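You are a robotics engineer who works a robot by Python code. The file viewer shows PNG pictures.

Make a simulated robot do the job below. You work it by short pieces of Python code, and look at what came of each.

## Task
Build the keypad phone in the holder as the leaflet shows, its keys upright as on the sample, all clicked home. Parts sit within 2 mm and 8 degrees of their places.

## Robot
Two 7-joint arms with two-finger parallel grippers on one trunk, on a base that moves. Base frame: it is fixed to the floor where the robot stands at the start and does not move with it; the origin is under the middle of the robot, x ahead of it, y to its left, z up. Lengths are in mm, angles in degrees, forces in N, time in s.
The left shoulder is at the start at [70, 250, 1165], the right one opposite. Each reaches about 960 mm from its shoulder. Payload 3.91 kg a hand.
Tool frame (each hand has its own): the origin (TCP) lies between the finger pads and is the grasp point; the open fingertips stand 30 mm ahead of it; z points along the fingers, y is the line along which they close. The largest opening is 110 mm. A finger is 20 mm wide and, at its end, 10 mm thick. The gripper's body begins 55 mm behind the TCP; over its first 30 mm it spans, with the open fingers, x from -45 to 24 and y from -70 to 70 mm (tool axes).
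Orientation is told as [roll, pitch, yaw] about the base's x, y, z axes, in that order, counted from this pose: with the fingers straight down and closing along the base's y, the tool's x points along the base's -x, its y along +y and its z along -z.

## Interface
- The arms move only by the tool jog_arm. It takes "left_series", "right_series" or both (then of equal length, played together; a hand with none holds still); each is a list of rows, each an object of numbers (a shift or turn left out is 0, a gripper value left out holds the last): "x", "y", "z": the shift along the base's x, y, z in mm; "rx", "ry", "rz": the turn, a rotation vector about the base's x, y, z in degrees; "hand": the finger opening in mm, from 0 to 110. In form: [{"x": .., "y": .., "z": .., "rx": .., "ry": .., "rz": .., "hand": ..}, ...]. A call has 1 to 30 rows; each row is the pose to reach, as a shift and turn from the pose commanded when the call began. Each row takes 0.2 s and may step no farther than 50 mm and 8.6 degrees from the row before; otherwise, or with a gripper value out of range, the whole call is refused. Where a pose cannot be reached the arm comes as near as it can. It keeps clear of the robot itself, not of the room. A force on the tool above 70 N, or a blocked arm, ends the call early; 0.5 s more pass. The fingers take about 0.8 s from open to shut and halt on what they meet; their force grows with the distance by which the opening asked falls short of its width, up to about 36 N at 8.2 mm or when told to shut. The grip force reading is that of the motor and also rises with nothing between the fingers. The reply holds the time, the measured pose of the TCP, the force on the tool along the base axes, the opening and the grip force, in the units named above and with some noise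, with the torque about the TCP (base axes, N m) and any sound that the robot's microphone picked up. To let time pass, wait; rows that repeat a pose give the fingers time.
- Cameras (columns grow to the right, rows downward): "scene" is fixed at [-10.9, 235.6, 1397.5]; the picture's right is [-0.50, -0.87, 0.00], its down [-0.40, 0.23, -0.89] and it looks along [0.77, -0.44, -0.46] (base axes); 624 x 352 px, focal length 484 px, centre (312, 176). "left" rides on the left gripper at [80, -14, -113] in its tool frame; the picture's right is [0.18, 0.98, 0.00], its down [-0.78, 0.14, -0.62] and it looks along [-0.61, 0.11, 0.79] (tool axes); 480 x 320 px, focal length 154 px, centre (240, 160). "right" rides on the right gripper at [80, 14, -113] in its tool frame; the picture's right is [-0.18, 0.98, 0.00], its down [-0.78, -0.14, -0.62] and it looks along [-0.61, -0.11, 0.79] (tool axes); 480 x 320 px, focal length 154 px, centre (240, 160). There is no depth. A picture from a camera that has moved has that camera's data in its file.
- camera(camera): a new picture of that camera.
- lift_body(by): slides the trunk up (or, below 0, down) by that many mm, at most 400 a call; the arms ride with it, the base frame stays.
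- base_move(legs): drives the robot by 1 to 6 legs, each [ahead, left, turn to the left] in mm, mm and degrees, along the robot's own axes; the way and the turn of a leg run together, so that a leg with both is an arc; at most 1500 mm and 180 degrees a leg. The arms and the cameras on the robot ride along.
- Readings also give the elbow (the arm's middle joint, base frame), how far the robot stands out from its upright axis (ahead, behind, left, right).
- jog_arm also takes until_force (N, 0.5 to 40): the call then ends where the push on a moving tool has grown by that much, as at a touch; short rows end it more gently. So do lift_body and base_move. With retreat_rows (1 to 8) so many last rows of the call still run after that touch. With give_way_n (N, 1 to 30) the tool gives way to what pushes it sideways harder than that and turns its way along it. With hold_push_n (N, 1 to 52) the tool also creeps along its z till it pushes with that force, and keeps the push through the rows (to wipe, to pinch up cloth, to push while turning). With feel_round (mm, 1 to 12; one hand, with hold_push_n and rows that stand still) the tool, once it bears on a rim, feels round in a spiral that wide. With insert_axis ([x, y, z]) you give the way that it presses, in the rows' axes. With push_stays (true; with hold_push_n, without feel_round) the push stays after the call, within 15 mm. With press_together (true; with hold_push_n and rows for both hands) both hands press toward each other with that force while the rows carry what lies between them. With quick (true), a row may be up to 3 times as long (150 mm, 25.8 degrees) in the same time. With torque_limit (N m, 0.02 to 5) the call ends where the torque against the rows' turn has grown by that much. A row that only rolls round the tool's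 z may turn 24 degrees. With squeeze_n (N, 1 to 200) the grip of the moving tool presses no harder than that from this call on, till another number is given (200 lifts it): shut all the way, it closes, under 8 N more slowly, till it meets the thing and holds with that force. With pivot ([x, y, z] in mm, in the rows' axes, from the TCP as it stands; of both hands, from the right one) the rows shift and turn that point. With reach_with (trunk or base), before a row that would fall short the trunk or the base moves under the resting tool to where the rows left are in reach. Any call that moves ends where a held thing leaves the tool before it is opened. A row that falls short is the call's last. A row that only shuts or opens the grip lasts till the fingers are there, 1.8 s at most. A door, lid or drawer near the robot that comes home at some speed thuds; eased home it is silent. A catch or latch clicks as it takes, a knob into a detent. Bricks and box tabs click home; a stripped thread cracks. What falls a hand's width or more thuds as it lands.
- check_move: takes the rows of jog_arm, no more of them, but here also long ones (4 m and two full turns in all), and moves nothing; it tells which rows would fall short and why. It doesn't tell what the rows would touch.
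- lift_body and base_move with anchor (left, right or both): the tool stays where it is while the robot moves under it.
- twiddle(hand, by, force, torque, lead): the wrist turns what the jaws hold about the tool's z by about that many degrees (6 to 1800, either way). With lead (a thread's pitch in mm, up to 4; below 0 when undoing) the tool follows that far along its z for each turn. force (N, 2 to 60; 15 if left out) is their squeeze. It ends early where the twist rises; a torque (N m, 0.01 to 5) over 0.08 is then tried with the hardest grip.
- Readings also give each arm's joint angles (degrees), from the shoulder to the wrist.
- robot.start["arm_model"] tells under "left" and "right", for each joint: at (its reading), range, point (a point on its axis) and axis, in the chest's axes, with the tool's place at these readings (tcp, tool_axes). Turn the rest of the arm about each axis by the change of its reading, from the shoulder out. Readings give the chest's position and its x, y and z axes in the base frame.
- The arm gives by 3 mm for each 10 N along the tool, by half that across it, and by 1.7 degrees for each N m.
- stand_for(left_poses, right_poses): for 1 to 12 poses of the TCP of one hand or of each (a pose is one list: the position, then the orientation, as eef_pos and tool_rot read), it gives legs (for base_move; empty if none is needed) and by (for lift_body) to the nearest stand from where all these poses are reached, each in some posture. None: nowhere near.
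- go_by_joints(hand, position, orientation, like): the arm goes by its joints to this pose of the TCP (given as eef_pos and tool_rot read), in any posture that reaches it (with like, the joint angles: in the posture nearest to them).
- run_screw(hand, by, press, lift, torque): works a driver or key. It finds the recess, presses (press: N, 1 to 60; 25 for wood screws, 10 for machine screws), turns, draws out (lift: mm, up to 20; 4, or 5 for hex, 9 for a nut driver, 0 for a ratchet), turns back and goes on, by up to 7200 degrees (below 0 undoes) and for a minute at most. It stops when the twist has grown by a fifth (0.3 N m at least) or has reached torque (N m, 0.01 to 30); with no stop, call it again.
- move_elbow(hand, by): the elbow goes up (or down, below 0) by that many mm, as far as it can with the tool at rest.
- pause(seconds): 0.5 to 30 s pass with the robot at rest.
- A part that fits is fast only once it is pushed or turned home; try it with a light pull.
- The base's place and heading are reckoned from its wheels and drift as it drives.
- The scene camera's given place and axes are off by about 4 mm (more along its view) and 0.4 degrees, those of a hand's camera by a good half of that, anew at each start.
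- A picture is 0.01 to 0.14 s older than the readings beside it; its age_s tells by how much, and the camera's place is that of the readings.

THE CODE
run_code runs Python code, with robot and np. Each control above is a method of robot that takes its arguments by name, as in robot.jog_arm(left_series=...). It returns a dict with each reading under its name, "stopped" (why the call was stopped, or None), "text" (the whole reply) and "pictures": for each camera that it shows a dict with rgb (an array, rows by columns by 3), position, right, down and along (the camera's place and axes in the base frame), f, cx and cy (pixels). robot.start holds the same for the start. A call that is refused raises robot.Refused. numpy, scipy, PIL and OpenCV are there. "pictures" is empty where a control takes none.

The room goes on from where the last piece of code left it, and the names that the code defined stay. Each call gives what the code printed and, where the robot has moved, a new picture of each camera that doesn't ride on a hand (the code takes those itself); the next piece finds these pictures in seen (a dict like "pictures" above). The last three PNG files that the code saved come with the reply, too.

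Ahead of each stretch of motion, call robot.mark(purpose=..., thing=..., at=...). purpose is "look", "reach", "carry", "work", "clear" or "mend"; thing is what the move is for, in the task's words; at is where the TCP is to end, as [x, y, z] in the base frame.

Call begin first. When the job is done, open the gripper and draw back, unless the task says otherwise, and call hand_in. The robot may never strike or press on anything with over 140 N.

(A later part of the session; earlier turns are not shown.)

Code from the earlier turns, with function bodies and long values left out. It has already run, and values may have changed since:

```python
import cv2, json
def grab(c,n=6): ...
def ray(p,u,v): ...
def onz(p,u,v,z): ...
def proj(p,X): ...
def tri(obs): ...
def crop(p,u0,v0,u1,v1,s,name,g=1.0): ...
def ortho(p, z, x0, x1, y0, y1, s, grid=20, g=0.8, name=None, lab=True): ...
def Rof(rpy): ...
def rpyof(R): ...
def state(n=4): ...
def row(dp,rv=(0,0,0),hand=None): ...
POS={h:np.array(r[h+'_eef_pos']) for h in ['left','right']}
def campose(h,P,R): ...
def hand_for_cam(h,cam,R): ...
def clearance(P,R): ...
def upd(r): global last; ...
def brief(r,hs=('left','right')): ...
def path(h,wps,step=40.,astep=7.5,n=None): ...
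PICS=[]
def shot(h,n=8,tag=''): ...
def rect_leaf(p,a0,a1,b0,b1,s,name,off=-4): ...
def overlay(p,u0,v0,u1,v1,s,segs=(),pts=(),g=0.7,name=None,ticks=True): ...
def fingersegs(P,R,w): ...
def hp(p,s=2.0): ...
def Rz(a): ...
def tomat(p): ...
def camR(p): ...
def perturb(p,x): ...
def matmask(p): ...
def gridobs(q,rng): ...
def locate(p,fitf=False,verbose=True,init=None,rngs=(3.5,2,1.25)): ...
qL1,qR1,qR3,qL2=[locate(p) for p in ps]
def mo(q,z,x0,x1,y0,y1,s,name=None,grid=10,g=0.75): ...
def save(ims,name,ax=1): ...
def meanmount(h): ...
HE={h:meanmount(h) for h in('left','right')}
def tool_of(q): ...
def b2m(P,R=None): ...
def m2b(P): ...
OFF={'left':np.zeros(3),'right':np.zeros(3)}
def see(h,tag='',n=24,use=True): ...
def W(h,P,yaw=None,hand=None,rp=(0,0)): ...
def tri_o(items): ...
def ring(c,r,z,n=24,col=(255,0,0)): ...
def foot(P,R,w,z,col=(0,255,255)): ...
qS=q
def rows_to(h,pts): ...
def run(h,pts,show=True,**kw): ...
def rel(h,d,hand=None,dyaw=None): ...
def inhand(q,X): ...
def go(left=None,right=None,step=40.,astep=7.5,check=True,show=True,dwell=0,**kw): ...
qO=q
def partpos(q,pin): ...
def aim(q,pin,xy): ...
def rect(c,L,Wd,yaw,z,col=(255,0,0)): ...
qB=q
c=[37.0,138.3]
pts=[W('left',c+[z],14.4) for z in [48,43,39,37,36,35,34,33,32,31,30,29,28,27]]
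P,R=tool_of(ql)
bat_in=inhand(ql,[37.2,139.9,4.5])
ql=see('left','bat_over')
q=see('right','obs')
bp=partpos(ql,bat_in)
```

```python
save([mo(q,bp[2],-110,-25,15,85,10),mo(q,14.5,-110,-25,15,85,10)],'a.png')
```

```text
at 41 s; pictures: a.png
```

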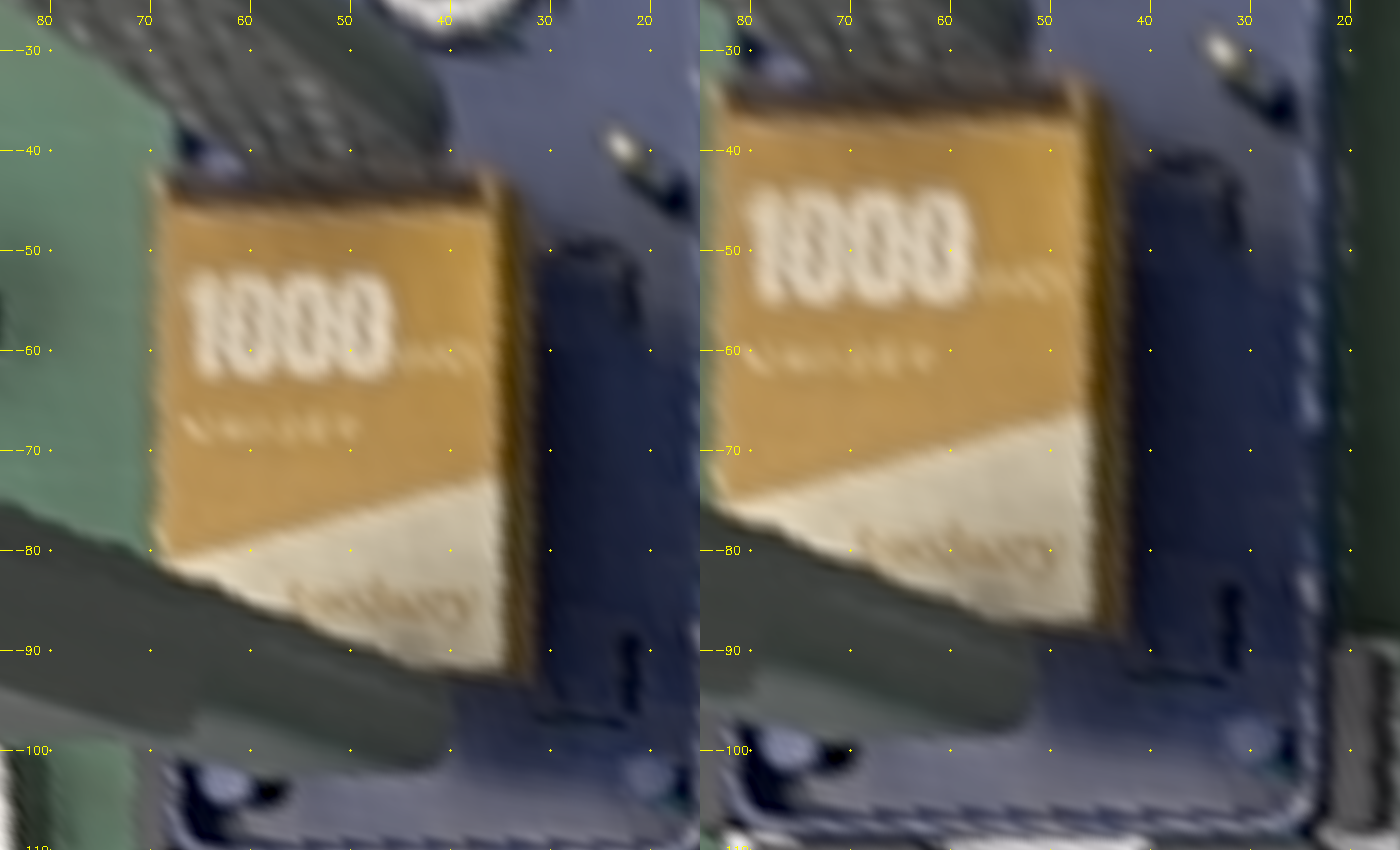

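```python
bat_in=inhand(ql,[-67.2,51.3,30.6])
c=aim(ql,bat_in,[-66.6,50.2]);print(c)
pts=[W('left',c+[z],-90.3) for z in [54,51,49.5,48.5,47.7,47,46.3,45.6,44.9,44.2,43.5,42.8,42]]
r=run('left',pts,until_force=3)
ql=see('left','bat_down');q=see('right','obs');bp=partpos(ql,bat_in);print(bp)
save([mo(ql,bp[2],-110,-25,15,85,10),mo(q,bp[2],-110,-25,15,85,10)],'a.png')
```

```text
[-67.20262878433348, 49.79302951077253]
t 42.9 stopped: stopped in row 8 (left hand): the force on the tool changed by as much as was asked; the commanded pose now lies on the row's line, as far along as the tool got
  left [654.5, -67.2, 905.8] [-0.2, 0.3, -86.9] F [-2.4, -0.6, -0.4] M [-0.06, 0.14, -0.02] w 49.2 gf 13.1 J [80.0, 10.6, -89.3, 99.8, 80.2, -90.8, 2.4]
  >> left joints allow a turn about the tool's z of: [170.0, -180.0]
  >> heard: snap
  >> stopped in row 8 (left hand): the force on the tool changed by as much as was asked; the commanded pose now lies on the row's line, as far along as the tool got
left bat_down n 168 mad 0.128 x [ 3.46  2.26 -0.24  0.2   0.02 -0.03] sd [0.12 0.17 0.14 0.05 0.04 0.02]
  tcp(mat) [-66.93  49.42  45.75] rpy [ -0.2    0.53 -90.27] | seen-cmd [ 0.34 -0.44 -4.01] [-0.2   0.53  0.03] | seen-read [ 2.77 -1.56 -4.01]
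right obs n 71 mad 0.167 x [ 1.87 -0.47  0.54  0.02 -0.17 -0.01] sd [0.38 0.39 0.28 0.09 0.1  0.05]
  tcp(mat) [-61.84 -98.78  78.34] rpy [ 0.16 -0.13 -0.18] | seen-cmd [ 4.65 -1.44 -0.87] [ 0.16 -0.13 -0.18] | seen-read [ 2.81 -0.98 -3.42]
[-66.44412695  49.85598219  18.6303334 ]
at 43 s; pictures: scene, a.png
```

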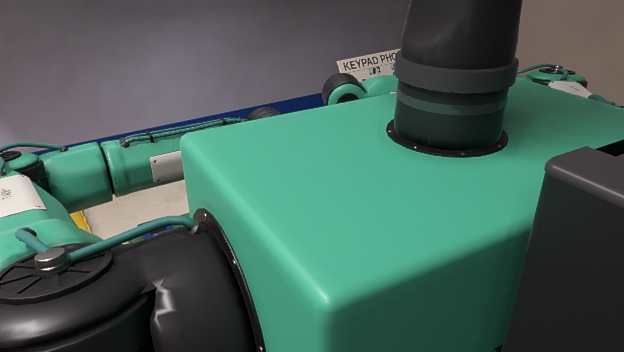

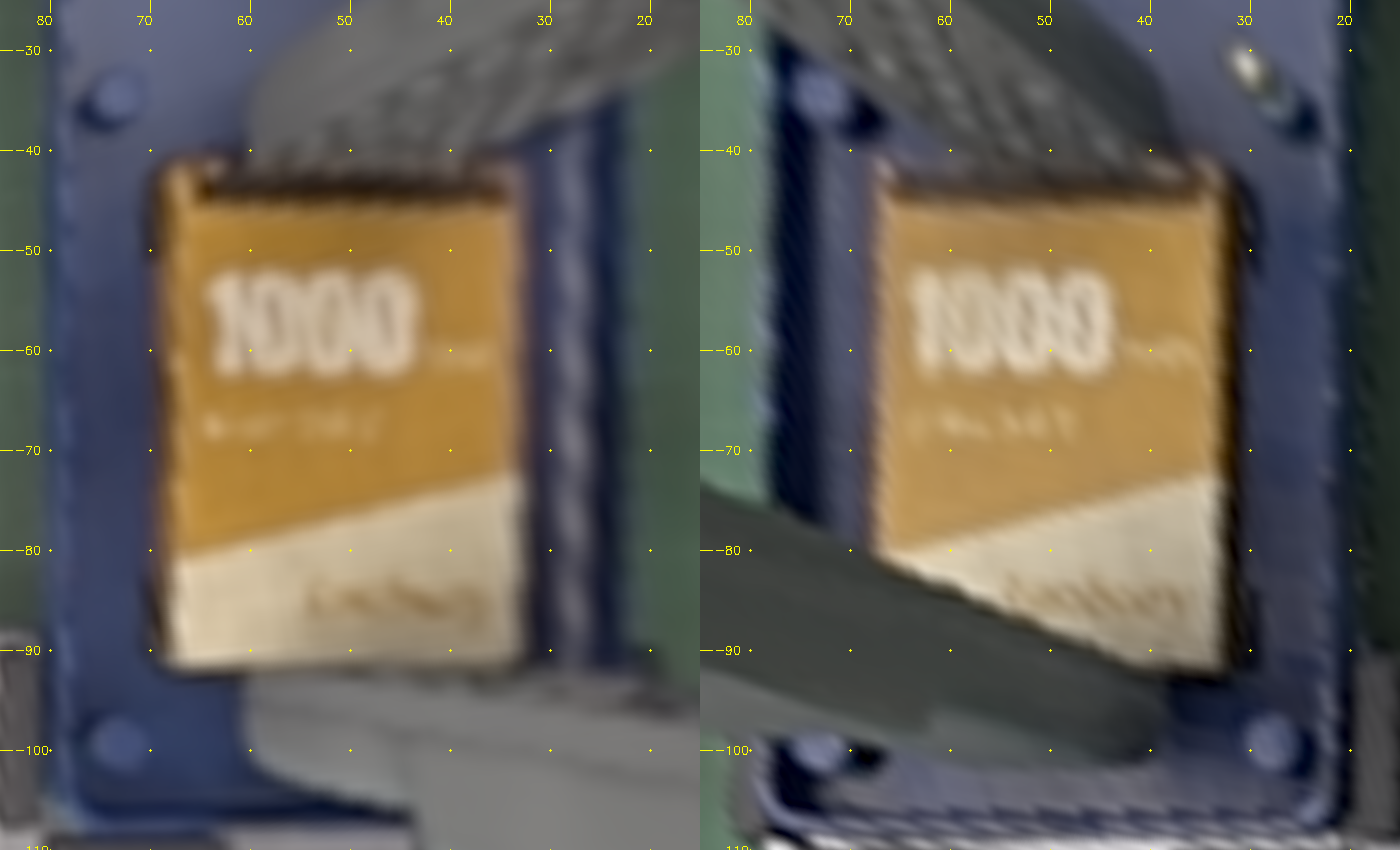

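```python
robot.mark(purpose='work',thing='battery: light pull',at=POS['left'].tolist())
r=run('left',[rel('left',[0,0,d]) for d in (0.5,1.0,1.5,1.5,1.5)])
ql2=see('left','bat_pull',use=False);print(partpos(ql2,bat_in))
```

```text
t 43.9 stopped: None
  left [654.8, -67.2, 906.3] [-0.5, 0.3, -86.8] F [-3.8, -0.6, -1.7] M [-0.02, 0.16, 0.05] w 49.2 gf 13.6 J [80.0, 10.5, -89.2, 99.7, 80.4, -90.9, 2.3]
  >> left joints allow a turn about the tool's z of: [170.0, -180.0]
left bat_pull n 171 mad 0.144 x [ 2.7   1.67  0.67  0.13 -0.04 -0.06] sd [0.12 0.17 0.14 0.05 0.04 0.02]
  tcp(mat) [-66.84  49.34  46.27] rpy [ -0.36   0.56 -90.22] | seen-cmd [ 0.44 -0.52 -4.99] [-0.36  0.56  0.08] | seen-read [ 2.57 -1.62 -3.99]
[-66.42579779  49.79191456  19.15331946]
at 44 s; pictures: scene
```

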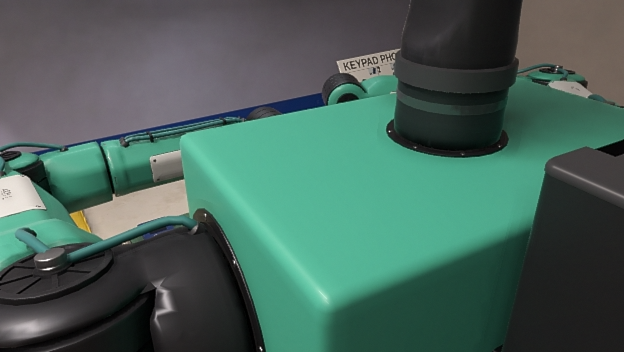

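```python
r=run('left',[rel('left',[0,0,-1.5]),rel('left',[0,0,-2.5]),rel('left',[0,0,-1.5],53.5)])
OFF['left']=np.array([0.3,-0.4,-4.0])
robot.mark(purpose='reach',thing='speaker',at=m2b([-8.7,50.2,46]).tolist())
r=go(left=[W('left',[-66.6,50,58],-90,53),W('left',[-40,50,62],-90,40),W('left',[-8.9,50.3,53],-90,24)],step=20,dwell=1)
ql=see('left','spk_hover');q=see('right','obs')
save([mo(ql,17.3,-35,20,22,78,14,g=0.6),mo(q,17.3,-35,20,22,78,14,g=0.6)],'a.png')
```

```text
t 45.3 stopped: None
  left [655.3, -66.8, 906.7] [0.0, 0.2, -86.8] F [-0.4, 0.5, 0.1] M [-0.01, 0.01, 0.02] w 58.6 gf 1.9 J [80.0, 10.7, -89.3, 100.0, 79.9, -90.8, 2.5]
  >> left joints allow a turn about the tool's z of: [170.0, -180.0]
t 47.0 stopped: None
  left [714.6, -63.9, 913.2] [0.0, 0.2, -86.5] F [-0.8, -0.3, 0.4] M [0.0, 0.04, -0.02] w 26.3 gf 0.1 J [80.9, 9.8, -87.8, 90.3, 80.8, -90.9, -6.2]
  >> left joints allow a turn about the tool's z of: [160.0, -190.0]
left spk_hover n 173 mad 0.137 x [ 3.12  2.79  0.69  0.11 -0.1  -0.08] sd [0.15 0.2  0.1  0.06 0.04 0.02]
  tcp(mat) [-7.62 49.38 53.05] rpy [ -0.09   0.44 -89.95] | seen-cmd [ 1.58 -1.32 -3.95] [-0.09  0.44  0.05] | seen-read [ 1.9  -1.28 -4.11]
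right obs n 99 mad 0.222 x [ 1.85 -0.95  0.57  0.13 -0.14  0.11] sd [0.38 0.26 0.28 0.06 0.11 0.03]
  tcp(mat) [-61.85 -98.66  78.43] rpy [ 0.26 -0.12 -0.04] | seen-cmd [ 4.64 -1.32 -0.78] [ 0.26 -0.12 -0.04] | seen-read [ 2.79 -1.06 -3.53]
at 47 s; pictures: scene, a.png
```

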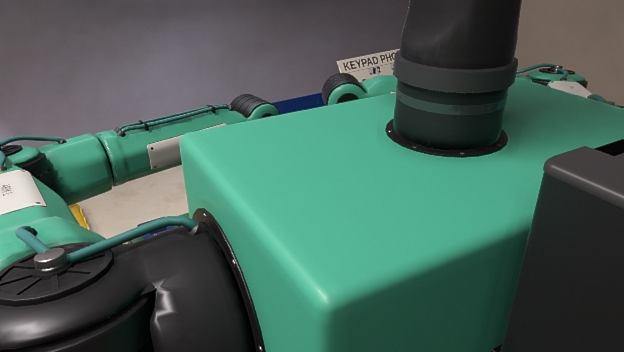

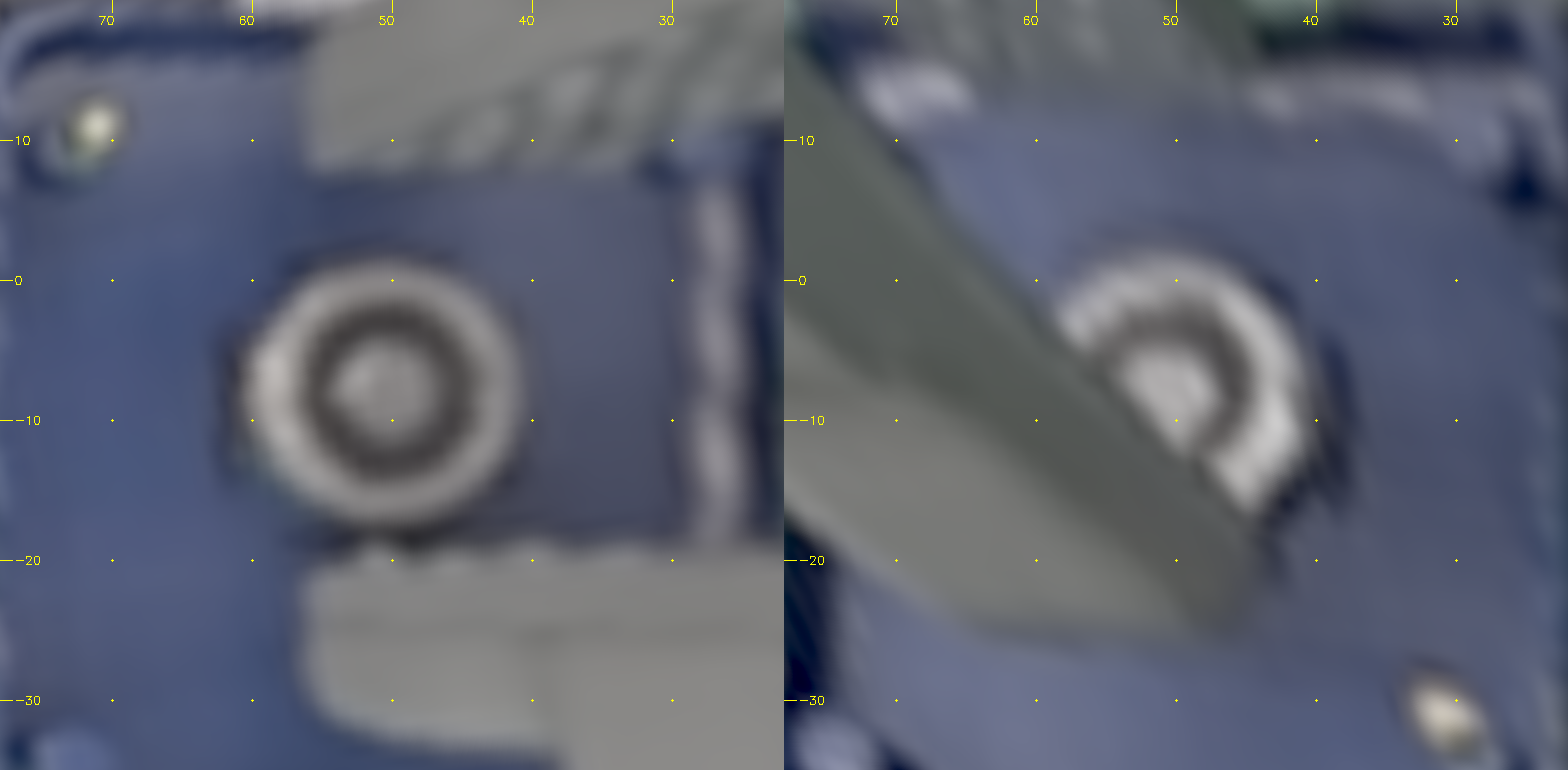

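```python
c=[-8.0,50.0]
r=run('left',[W('left',c+[z],-90) for z in [50,47.5,46,46]],until_force=3)
ql=see('left','spk_low')
```

```text
t 48.0 stopped: None
  left [711.9, -63.0, 906.7] [0.1, 0.1, -86.5] F [-1.3, -0.1, -0.1] M [0.0, 0.03, 0.0] w 24.3 gf 0.1 J [80.3, 10.1, -88.1, 90.9, 80.0, -90.3, -5.9]
  >> left joints allow a turn about the tool's z of: [160.0, -190.0]
left spk_low n 169 mad 0.118 x [ 3.09  3.06  0.6   0.19  0.16 -0.05] sd [0.15 0.19 0.09 0.06 0.04 0.02]
  tcp(mat) [-9.33 50.41 46.02] rpy [  0.12   0.36 -90.  ] | seen-cmd [ 0.25 -0.91 -3.94] [0.12 0.36 0.  ] | seen-read [ 2.83 -1.31 -4.64]
at 48 s; pictures: scene
```

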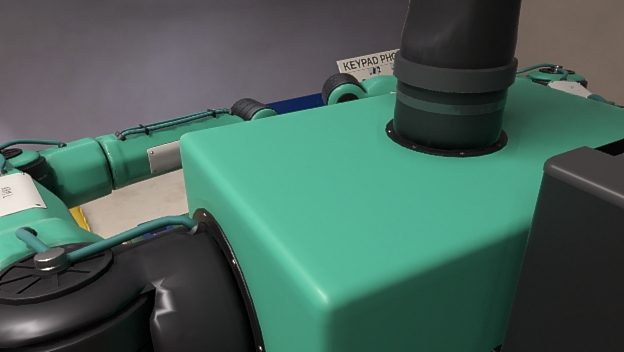

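```python
robot.mark(purpose='work',thing='speaker: light pull',at=m2b([-8.5,50.2,48]).tolist())
r=run('left',[rel('left',[0.6,0,-0.1]),rel('left',[0.6,0,-0.1],0)],squeeze_n=10)
ql1=see('left','spk_g')
r=run('left',[rel('left',[0,0,d]) for d in (0.7,1.4,2,2,2)])
ql=see('left','spk_pull');q=see('right','obs')
save([mo(ql1,17.3,-30,15,28,72,13,g=0.6),mo(ql,17.3,-30,15,28,72,13,g=0.6),mo(q,17.3,-30,15,28,72,13,g=0.6)],'a.png')
```

```text
t 48.9 stopped: None
  left [714.2, -62.6, 906.8] [0.0, 0.3, -86.5] F [-0.4, -0.2, -1.5] M [0.02, 0.05, -0.02] w 17.3 gf 7.3 J [80.3, 10.0, -88.1, 90.5, 80.2, -90.4, -6.1]
  >> left joints allow a turn about the tool's z of: [160.0, -190.0]
left spk_g n 170 mad 0.128 x [ 2.55  2.62 -0.09  0.1   0.03 -0.1 ] sd [0.15 0.2  0.1  0.07 0.05 0.02]
  tcp(mat) [-8.48 50.04 46.01] rpy [-5.000e-02  4.900e-01 -8.996e+01] | seen-cmd [ 0.5  -1.28 -3.85] [-0.05  0.49  0.04] | seen-read [ 1.36 -1.94 -4.75]
t 50.0 stopped: None
  left [712.3, -62.8, 907.9] [0.1, 0.3, -86.5] F [0.2, -0.7, 0.3] M [0.0, 0.01, -0.02] w 17.3 gf 7.4 J [80.5, 10.1, -88.0, 90.7, 80.3, -90.6, -6.1]
  >> left joints allow a turn about the tool's z of: [160.0, -190.0]
left spk_pull n 170 mad 0.131 x [ 3.35  1.67  1.58  0.13  0.03 -0.06] sd [0.15 0.19 0.1  0.06 0.05 0.02]
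  tcp(mat) [-8.57 50.57 48.16] rpy [-4.000e-02  5.000e-01 -8.996e+01] | seen-cmd [ 0.41 -0.75 -3.69] [-0.04  0.5   0.04] | seen-read [ 3.17 -1.33 -3.7 ]
right obs n 98 mad 0.214 x [ 1.73 -0.74  0.58  0.1  -0.14  0.09] sd [0.37 0.29 0.26 0.07 0.1  0.04]
  tcp(mat) [-61.81 -98.74  78.33] rpy [ 0.23 -0.11 -0.06] | seen-cmd [ 4.68 -1.41 -0.89] [ 0.23 -0.11 -0.06] | seen-read [ 2.74 -1.04 -3.43]
at 50 s; pictures: scene, a.png
```

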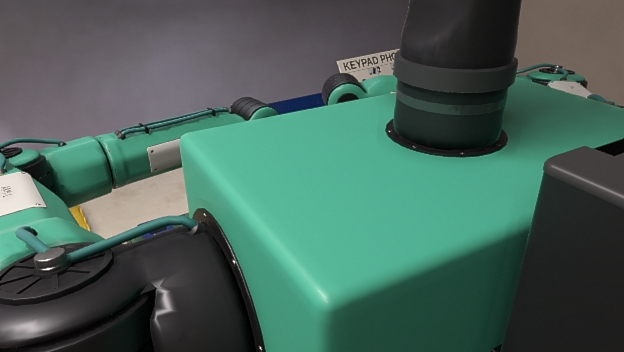

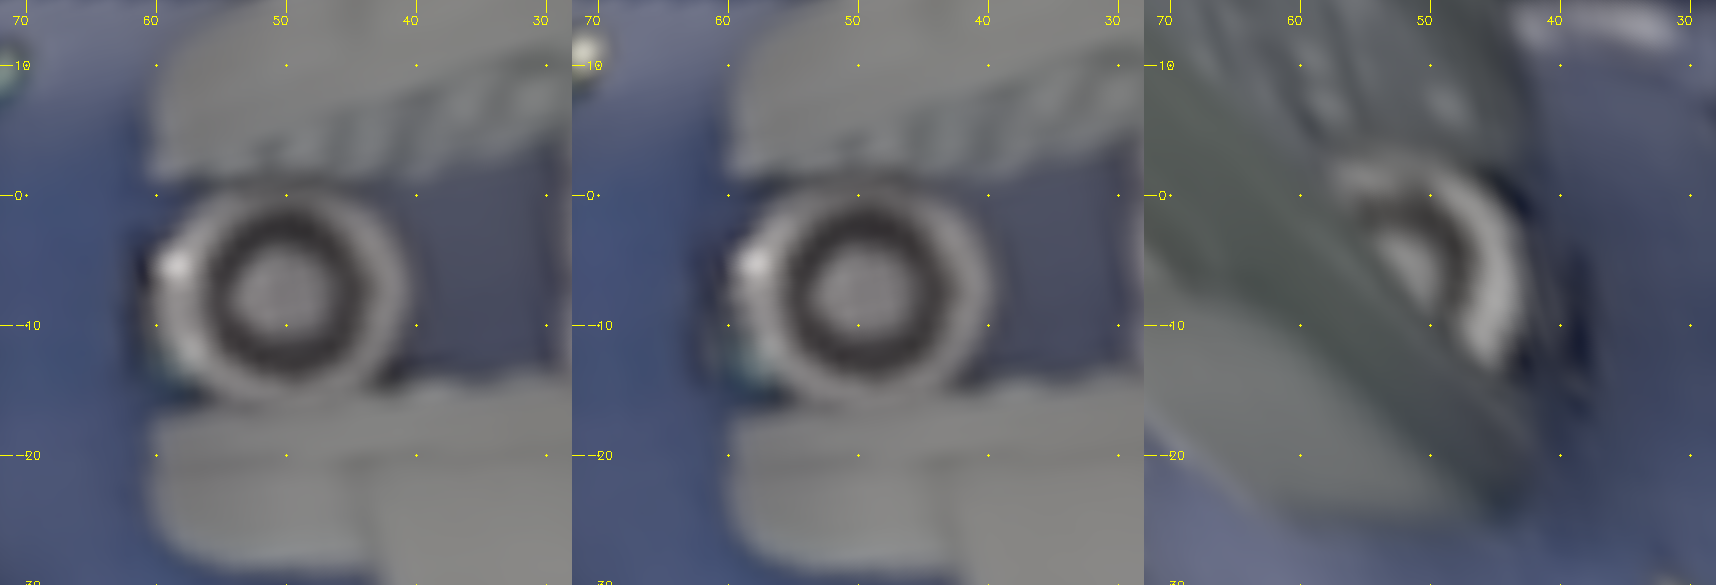

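```python
spk_inL=inhand(ql1,[-7.7,50.1,17.3]);print(spk_inL)
robot.mark(purpose='work',thing='speaker: press home again',at=m2b([-9.3,50.2,46]).tolist())
c=aim(ql,spk_inL,[-8.5,50.1]);print(c)
r=run('left',[W('left',c+[z]) for z in (51,52,52)],squeeze_n=20)
ql=see('left','spk_up');print(partpos(ql,spk_inL))
c=aim(ql,spk_inL,[-8.5,50.1])
r=run('left',[W('left',c+[z]) for z in (50,48.5,47.5,46.7,46,45.3,44.6,43.9,43.2,42.5,41.8)],until_force=7)
ql=see('left','spk_down2');print(partpos(ql,spk_inL))
save([mo(ql,17.3,-30,15,28,72,16,g=0.6)],'a.png')
```

```text
[-0.1796973   0.80607405 28.70499374]
[-9.286144013175633, 50.03003981064979]
t 50.7 stopped: None
  left [713.9, -65.0, 912.9] [0.1, 0.4, -86.5] F [0.5, 0.3, -0.4] M [0.05, 0.01, -0.03] w 16.8 gf 20.7 J [80.8, 9.9, -87.7, 90.6, 80.7, -91.0, -6.0]
  >> left joints allow a turn about the tool's z of: [160.0, -190.0]
left spk_up n 175 mad 0.107 x [ 2.54  2.29 -1.08  0.18  0.02  0.01] sd [0.15 0.19 0.09 0.06 0.04 0.02]
  tcp(mat) [-8.58 49.87 52.56] rpy [ -0.14   0.57 -89.97] | seen-cmd [ 1.11 -0.91 -3.13] [-0.14  0.57  0.03] | seen-read [ 1.7   0.27 -4.3 ]
[-7.84907352 49.98118615 23.85665558]
t 53.7 stopped: stopped in row 11 (left hand): the force on the tool changed by as much as was asked; the commanded pose now lies on the row's line, as far along as the tool got
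  left [714.0, -63.4, 906.3] [0.0, 0.4, -86.5] F [0.1, -0.4, 0.2] M [-0.02, 0.01, -0.04] w 16.8 gf 20.7 J [80.2, 10.1, -88.0, 90.5, 80.1, -90.6, -6.2]
  >> left joints allow a turn about the tool's z of: [160.0, -190.0]
  >> stopped in row 11 (left hand): the force on the tool changed by as much as was asked; the commanded pose now lies on the row's line, as far along as the tool got
left spk_down2 n 169 mad 0.113 x [ 2.3   1.98 -0.48  0.18  0.1  -0.07] sd [0.14 0.21 0.08 0.07 0.04 0.02]
  tcp(mat) [-8.39 50.99 45.29] rpy [ -0.15   0.56 -89.99] | seen-cmd [ 1.96  0.09 -4.97] [-0.15  0.56  0.01] | seen-read [ 1.7  -0.2  -4.97]
[-7.65729362 51.09242477 16.58200635]
at 54 s; pictures: scene, a.png
```

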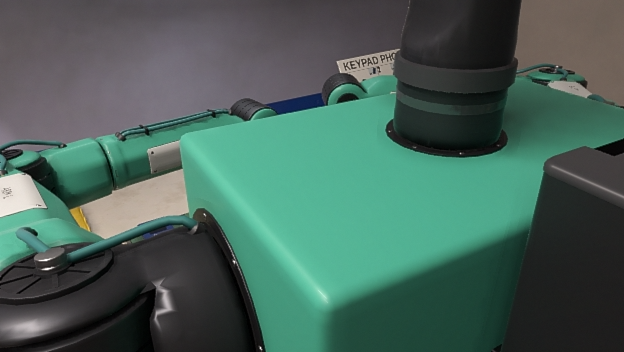

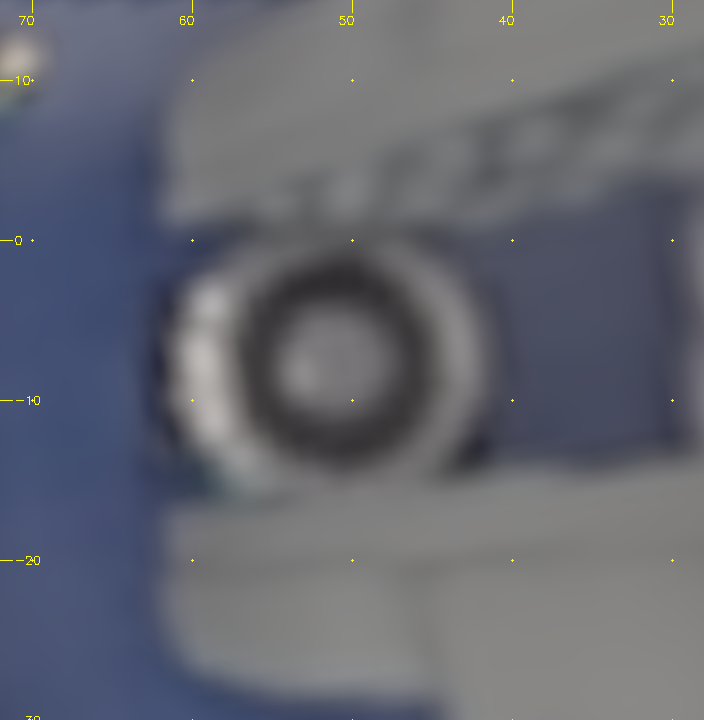

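```python
robot.mark(purpose='clear',thing='speaker',at=m2b([-30,225,85]).tolist())
r=run('left',[rel('left',[-0.8,-0.8,0.4]),rel('left',[-0.8,-0.8,0.4],23)])
for zz in (7,9):
    print(zz,[tri_o([(qB,(-7.5,-77,zz)),(qO,(-5.2,-83.7,3))])[0]])
save([mo(qB,7,-135,10,-135,-60,8,g=0.8),mo(qO,7,-135,10,-135,-60,8,g=0.8),mo(qS,7,-135,10,-135,-60,8,g=0.8)],'a.png')
```

```text
t 54.4 stopped: None
  left [711.7, -64.0, 905.5] [0.0, 0.4, -86.5] F [-0.5, 0.2, 0.2] M [0.0, -0.03, -0.03] w 22.9 gf 0.1 J [80.1, 10.0, -88.0, 90.7, 80.1, -90.7, -6.0]
  >> left joints allow a turn about the tool's z of: [160.0, -190.0]
7 [array([ -9.18745803, -77.20850658,  10.18224863])]
9 [array([ -8.89137682, -77.05544882,  10.80439043])]
at 54 s; pictures: scene, a.png
```

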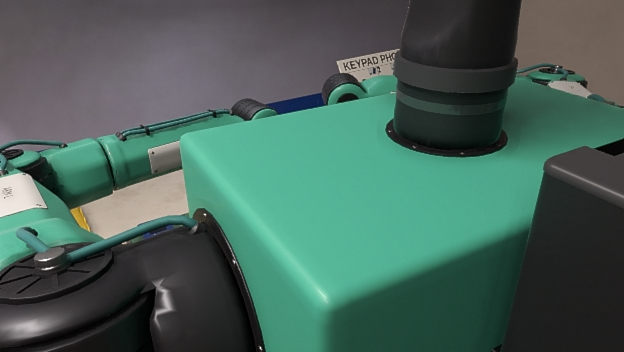

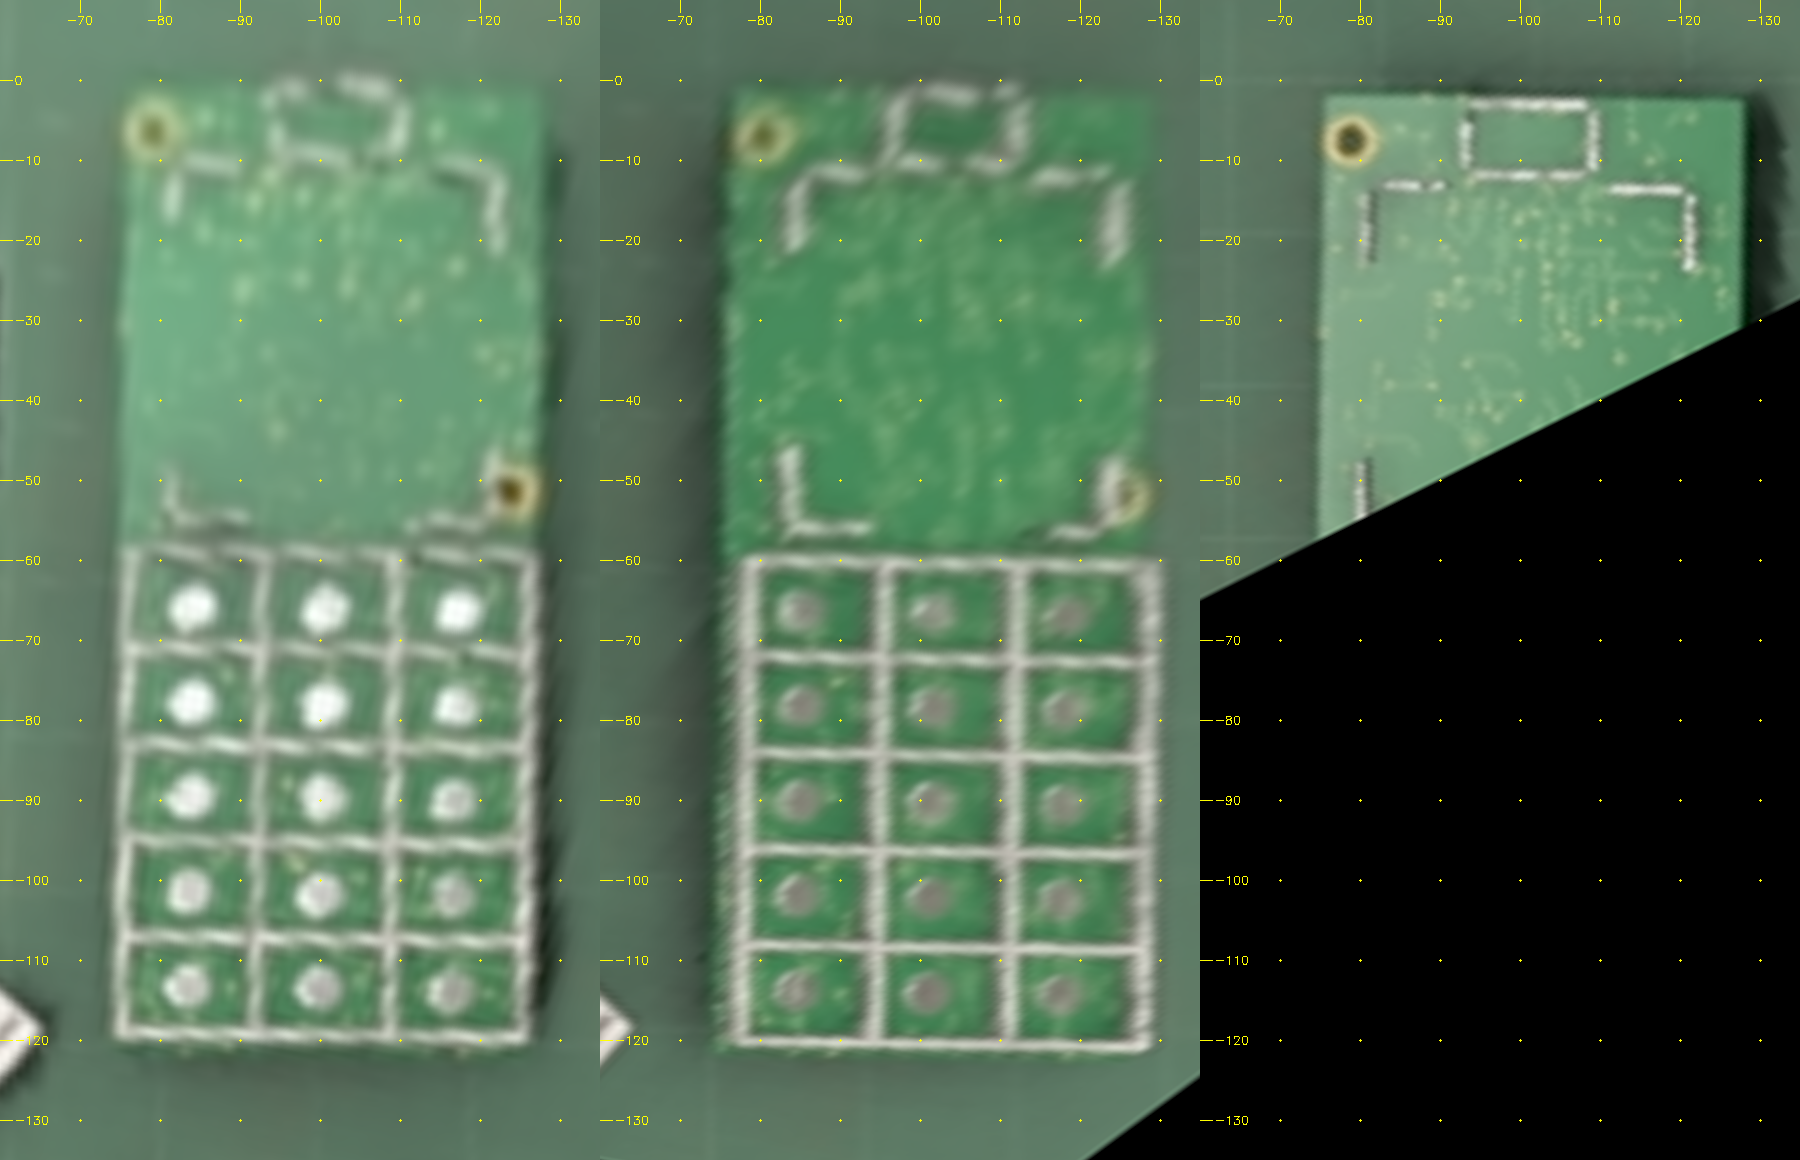

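```python
print('hole1',tri_o([(qB,(-6.6,-79.1,7)),(qO,(-7,-80.4,7)),(qS,(-7.6,-78.8,7))]))
print('dome',tri_o([(qB,(-89.7,-100.2,7)),(qO,(-90.3,-101.4,7))]))
print('frame',tri_o([(qB,(-107.2,-91.9,7)),(qO,(-108.1,-94.5,7))]))
OFF['left']=np.array([1.0,-0.7,-4.0]);OFF['right']=np.array([4.7,-1.4,-0.9])
robot.mark(purpose='reach',thing='circuit board',at=m2b([-65,-100.7,37]).tolist())
r=go(left=[W('left',[-9.5,51,66],-89,24),W('left',[-15,110,85],-60,30),W('left',[-30,228,85],0,48)],
     right=[W('right',[-65,-100.7,46],-0.9,62)],step=35,dwell=1)
q=see('right','board_hover');ql=see('left','obs')
save([mo(q,8.3,-135,10,-145,-55,8,g=0.8),mo(ql,17.3,-125,20,5,95,8,g=0.6)],'a.png')
```

```text
hole1 (array([ -7.5706474 , -79.24662852,   8.29088614]), [0.117255701324776, 0.07024700180291694, 0.08215371927198432])
dome (array([ -90.19223833, -100.04850975,    8.42971501]), [0.09954930225243012, 0.09954930225242294])
frame (array([-107.74408845,  -91.77877597,    9.89262604]), [0.016027924104208856, 0.016027924104237465])
t 58.0 stopped: None
  left [679.9, 114.1, 943.1] [0.1, 0.2, 3.4] F [0.2, 0.3, -0.1] M [-0.01, -0.01, -0.02] w 47.5 gf 0.0 J [77.9, 35.7, -80.5, 112.5, 81.8, -95.9, 79.0]
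  right [665.9, -217.6, 906.5] [0.2, 0.1, 2.4] F [-0.3, 0.6, -0.6] M [0.03, -0.01, 0.0] w 62.1 gf 0.0 J [75.8, 50.8, -83.9, 117.6, -100.2, 89.5, -116.1]
  >> left joints allow a turn about the tool's z of: [250.0, -90.0]
  >> right joints allow a turn about the tool's z of: [290.0, -50.0]
right board_hover n 97 mad 0.154 x [ 1.84 -0.94 -0.45  0.21 -0.12  0.07] sd [0.24 0.23 0.27 0.07 0.08 0.03]
  tcp(mat) [ -64.4  -100.72   45.71] rpy [ 0.47 -0.01 -1.06] | seen-cmd [ 5.3  -1.42 -1.19] [ 0.47 -0.01 -0.16] | seen-read [ 2.98 -0.89 -4.75]
left obs n 200 mad 0.120 x [ 0.3  -1.83  1.17 -0.02  0.01 -0.08] sd [0.24 0.15 0.16 0.04 0.07 0.02]
  tcp(mat) [-30.78 227.97  82.78] rpy [-0.02  0.27 -0.07] | seen-cmd [ 0.22 -0.73 -6.22] [-0.02  0.27 -0.07] | seen-read [ 2.66 -2.45 -4.28]
at 58 s; pictures: scene, a.png
```

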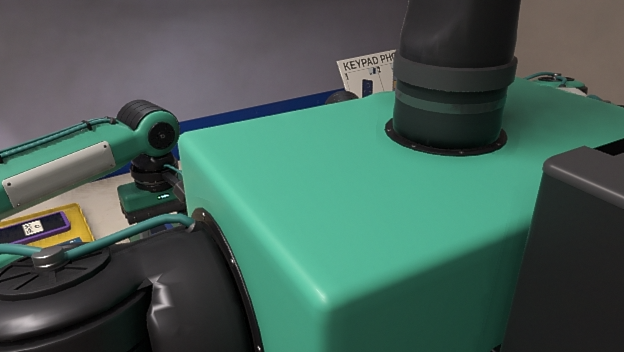

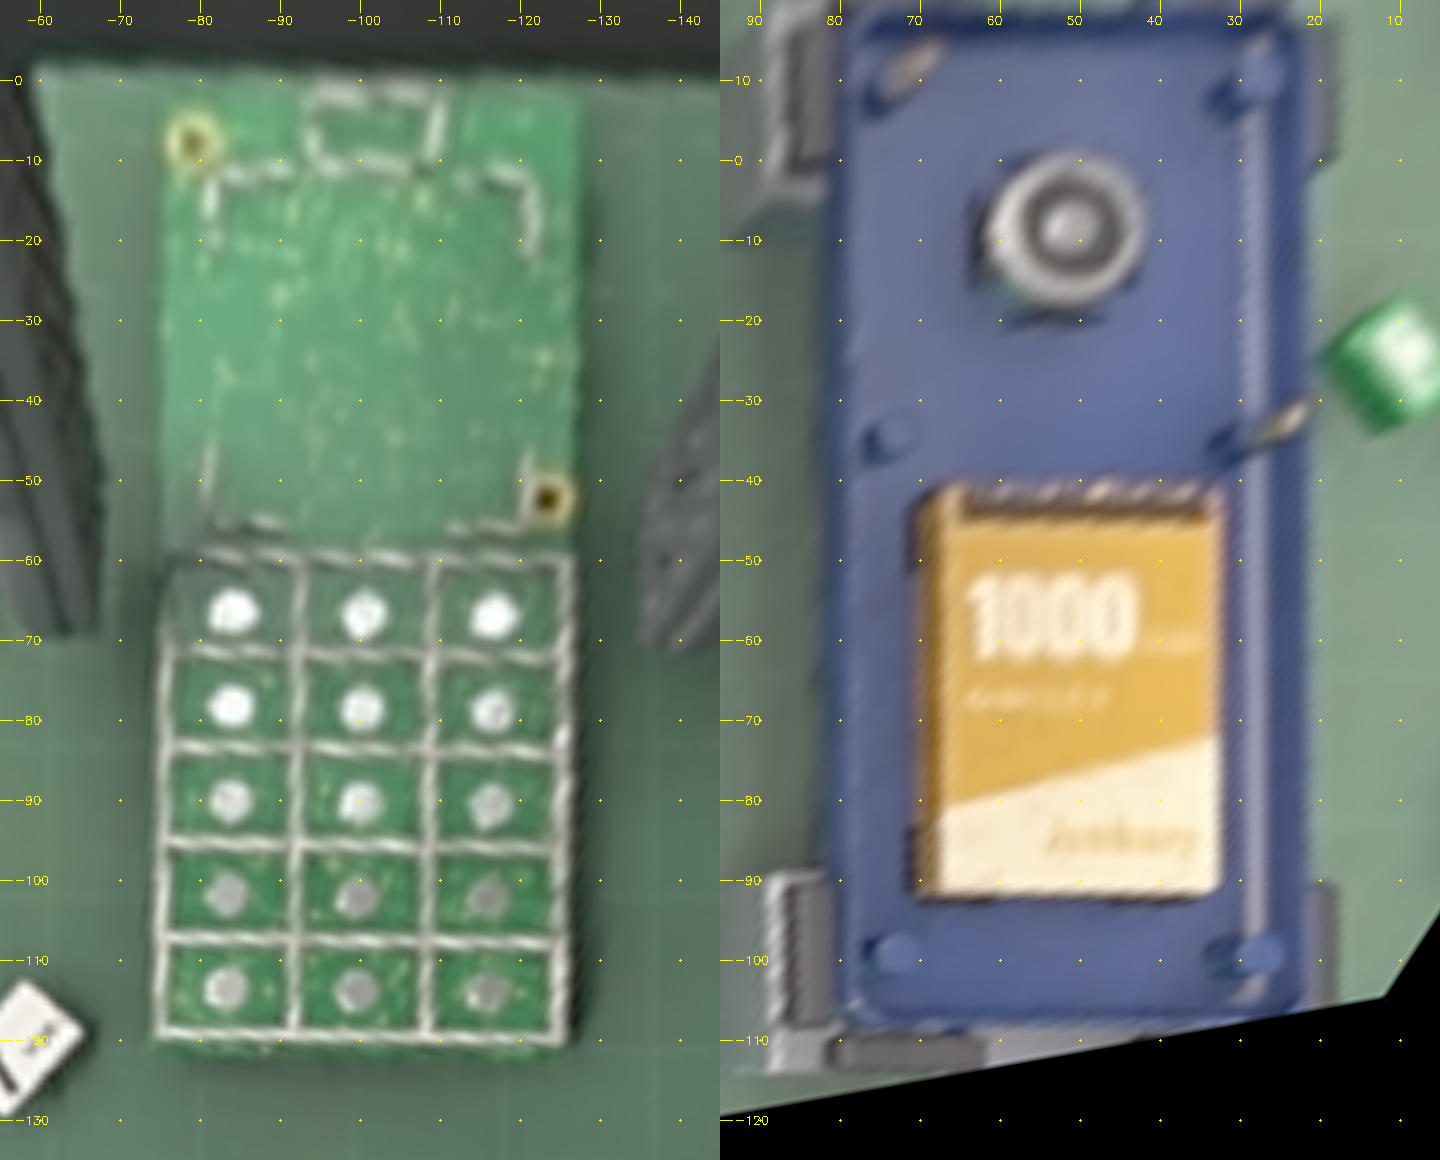

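```python
c=[-66,-100.6]
r=run('right',[W('right',c+[z],-0.7,59,rp=(-0.2,0)) for z in (42,38.5,36.8,36.8)])
q=see('right','board_low')
```

```text
t 59.0 stopped: None
  right [663.3, -216.1, 896.9] [0.2, -0.1, 2.7] F [0.5, 0.1, -0.8] M [0.02, 0.03, -0.04] w 59.3 gf 0.0 J [74.9, 50.9, -84.5, 117.9, -101.5, 88.7, -116.1]
  >> right joints allow a turn about the tool's z of: [290.0, -50.0]
right board_low n 91 mad 0.145 x [ 1.65 -1.1   0.32  0.29 -0.07 -0.05] sd [0.21 0.21 0.28 0.07 0.07 0.03]
  tcp(mat) [ -66.95 -100.68   35.8 ] rpy [ 0.26 -0.13 -0.71] | seen-cmd [ 4.35 -1.5  -2.19] [ 0.46 -0.13 -0.01] | seen-read [ 2.93 -2.5  -5.06]
at 59 s; pictures: scene
```

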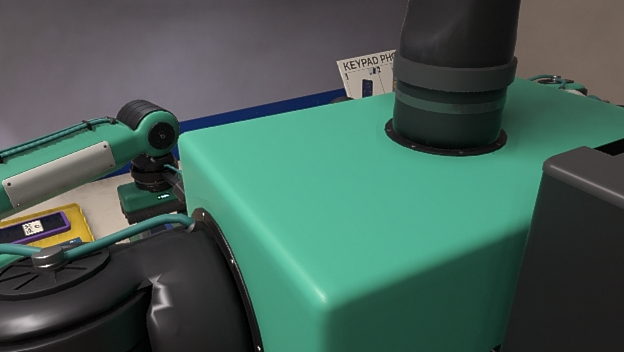

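```python
r=run('right',[rel('right',[0,0,0.9]),rel('right',[0,0,0.9],56),rel('right',[0,0,0.9],0)],squeeze_n=14)
q=see('right','board_grip',n=30)
save([mo(q,8.3,-135,10,-145,-55,9,g=0.8)],'a.png')
```

```text
t 60.0 stopped: None
  right [663.9, -216.2, 898.0] [0.2, 0.0, 2.7] F [0.0, 0.2, 0.0] M [-0.01, 0.03, -0.02] w 51.3 gf 13.5 J [75.0, 50.8, -84.4, 117.7, -101.2, 88.9, -116.2]
  >> right joints allow a turn about the tool's z of: [290.0, -50.0]
right board_grip n 95 mad 0.165 x [ 0.71 -1.03 -0.05  0.2  -0.06  0.1 ] sd [0.22 0.21 0.29 0.08 0.07 0.03]
  tcp(mat) [ -66.55 -100.28   37.4 ] rpy [ 0.31 -0.05 -0.72] | seen-cmd [ 4.75 -1.1  -1.49] [ 0.51 -0.05 -0.02] | seen-read [ 2.74 -1.96 -4.56]
at 60 s; pictures: scene, a.png
```

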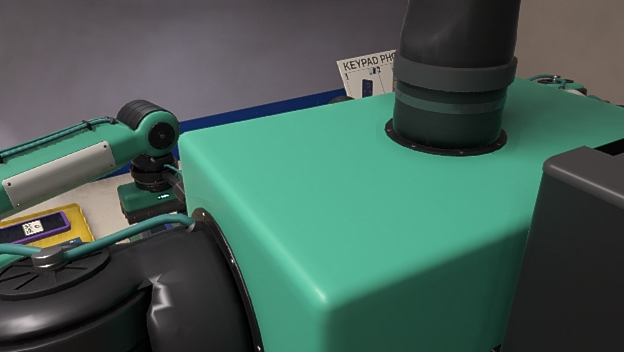

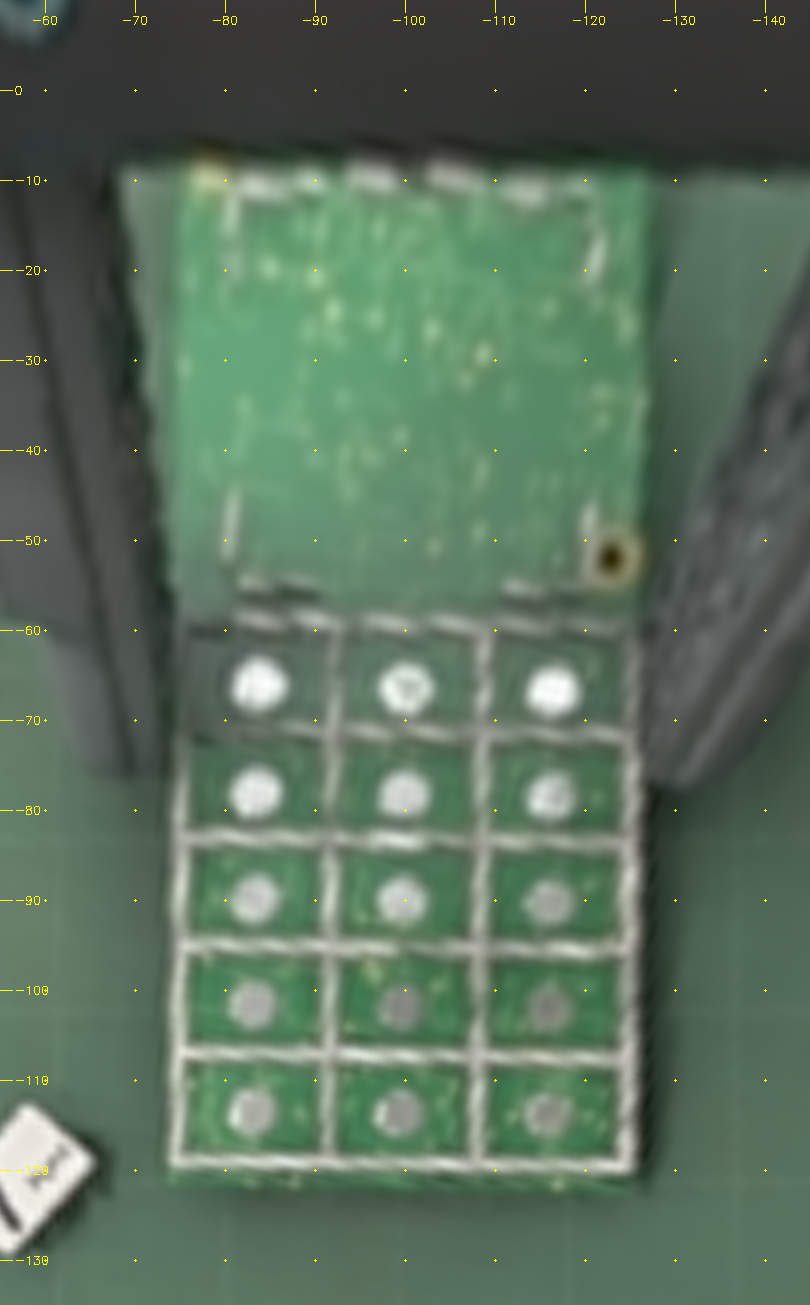

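```python
qBg=q; qBh=[p['q'] for p in PICS if p['tag']=='board_hover'][0]
def patch(q,z,c,rad,s=6,yaw=0):
    a=(np.arange(-rad*s,rad*s+1))/s
    U,V=np.meshgrid(a,a,indexing='ij'); ca,sa=np.cos(np.radians(yaw)),np.sin(np.radians(yaw))
    X=np.stack([c[0]+ca*U-sa*V,c[1]+sa*U+ca*V,np.full(U.shape,z)],-1)
    uv=proj(q,X).astype(np.float32)
    return cv2.remap(q['rgb'].astype(np.float32),uv[...,0]-.5,uv[...,1]-.5,cv2.INTER_CUBIC),X
def blob(q,z,c,rad,f,it=4,lo=40):
    c=np.array(c,float)
    for i in range(it):
        im,X=patch(q,z,c,rad); w=f(im); m=np.hypot(X[...,0]-c[0],X[...,1]-c[1])<=rad
        t=np.percentile(w[m],lo); w=np.clip(w-t,0,None)*m; w=np.minimum(w,0.7*w.max())
        c=np.array([(w*X[...,0]).sum(),(w*X[...,1]).sum()])/w.sum()
    return c
fdome=lambda im:(im[...,0]+im[...,2])/(im[...,1]+5)
fdark=lambda im:-im[...,1]
fbright=lambda im:im[...,0]
def rigid2(A_,B_):
    a,b=A_.mean(0),B_.mean(0);H=(A_-a).T@(B_-b);th=np.arctan2(H[0,1]-H[1,0],H[0,0]+H[1,1])
    R=np.array([[np.cos(th),-np.sin(th)],[np.sin(th),np.cos(th)]]);t=b-R@a
    return t,np.degrees(th),(A_@R.T+t-B_)
def domes(q,z,c,yaw):
    return np.array([blob(q,z,np.array(c)+(Rz(yaw)@np.array([11.8*(2-i),16.4*(1-j),0]))[:2],3.8,fdome) for i in range(5) for j in range(3)])
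G=np.array([[2-i,1-j] for i in range(5) for j in range(3)],float)
for k,c0 in ((qBh,(-90.2,-100)),(qBg,(-90,-99.6)),(qB,(-90.2,-100)),(qO,(-90.2,-100))):
    D=domes(k,8.45,c0,-0.8); Aff=np.linalg.lstsq(np.c_[G,np.ones(15)],D,rcond=None)[0]
    print(k['tag'],'pitch',np.linalg.norm(Aff[0]).round(3),np.linalg.norm(Aff[1]).round(3),'yaw',np.degrees(np.arctan2(Aff[0,1],Aff[0,0])).round(2),np.degrees(np.arctan2(-Aff[1,0],Aff[1,1])).round(2),'c',Aff[2].round(2),'res',(np.c_[G,np.ones(15)]@Aff-D).std().round(2))
    print('   h2',blob(k,8.3,(-52.3,-123.2),2,fdark).round(2),'h1',blob(k,8.3,(-7.6,-79.2),2,fdark).round(2))
print('R3 h',blob(qR3,8.3,(-52.3,-123.2),2,fdark).round(2),blob(qR3,8.3,(-7.6,-79.2),2,fdark).round(2),'S',blob(qS,8.3,(-7.6,-79.2),2,fdark).round(2))
allq=[p['q'] for p in PICS if 'q' in p]+[qR3,qL2]
for nm,c0 in (('pin1',(9.3,72.4)),('pin2',(-35.2,27.8))):
    ob=[]
    for k in allq:
        uv=proj(k,np.array([*c0,22.8]))
        if not(5<uv[0]<475 and 5<uv[1]<165): continue
        im,_=patch(k,22.8,c0,2.5)
        if (im[...,0]-im[...,2]).max()<15 or im[...,0].max()<150: continue
        cc=blob(k,22.8,c0,2.2,fbright,lo=70); ob.append((k,(*cc,22.8)))
    X,rs=tri_o(ob); print(nm,len(ob),X.round(2),np.round(rs,2))
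```

```text
board_hover pitch 11.73 16.259 yaw -1.2 -1.16 c [ -90.48 -100.05] res 0.11
   h2 [ -52.55 -123.3 ] h1 [ -8.07 -79.06]
board_grip pitch 11.785 16.374 yaw -0.76 -0.98 c [-90.2  -99.74] res 0.1
   h2 [ -52.1  -122.86] h1 [ -5.85 -79.16]
board_view pitch 11.725 16.321 yaw -1.07 -1.0 c [ -90.35 -100.18] res 0.09
   h2 [ -52.04 -123.43] h1 [ -7.54 -79.23]
spk_over pitch 11.747 16.389 yaw -0.84 -0.95 c [-90.34 -99.84] res 0.06
   h2 [ -51.95 -124.39] h1 [ -7.74 -79.27]
R3 h [ -52.41 -123.61] [ -7.63 -79.46] S [ -7.56 -79.41]
pin1 14 [ 9.22 72.89 22.38] [0.52 0.11 0.3  0.62 0.27 0.38 0.54 0.47 0.48 0.73 0.68 0.56 0.63 0.19]
pin2 17 [-34.81  28.06  22.39] [0.2  0.13 0.17 0.23 0.23 0.16 0.21 0.44 0.24 0.13 0.42 0.53 0.25 0.9
 0.81 0.49 0.29]
at 60 s; pictures: none, as the robot has not moved
```

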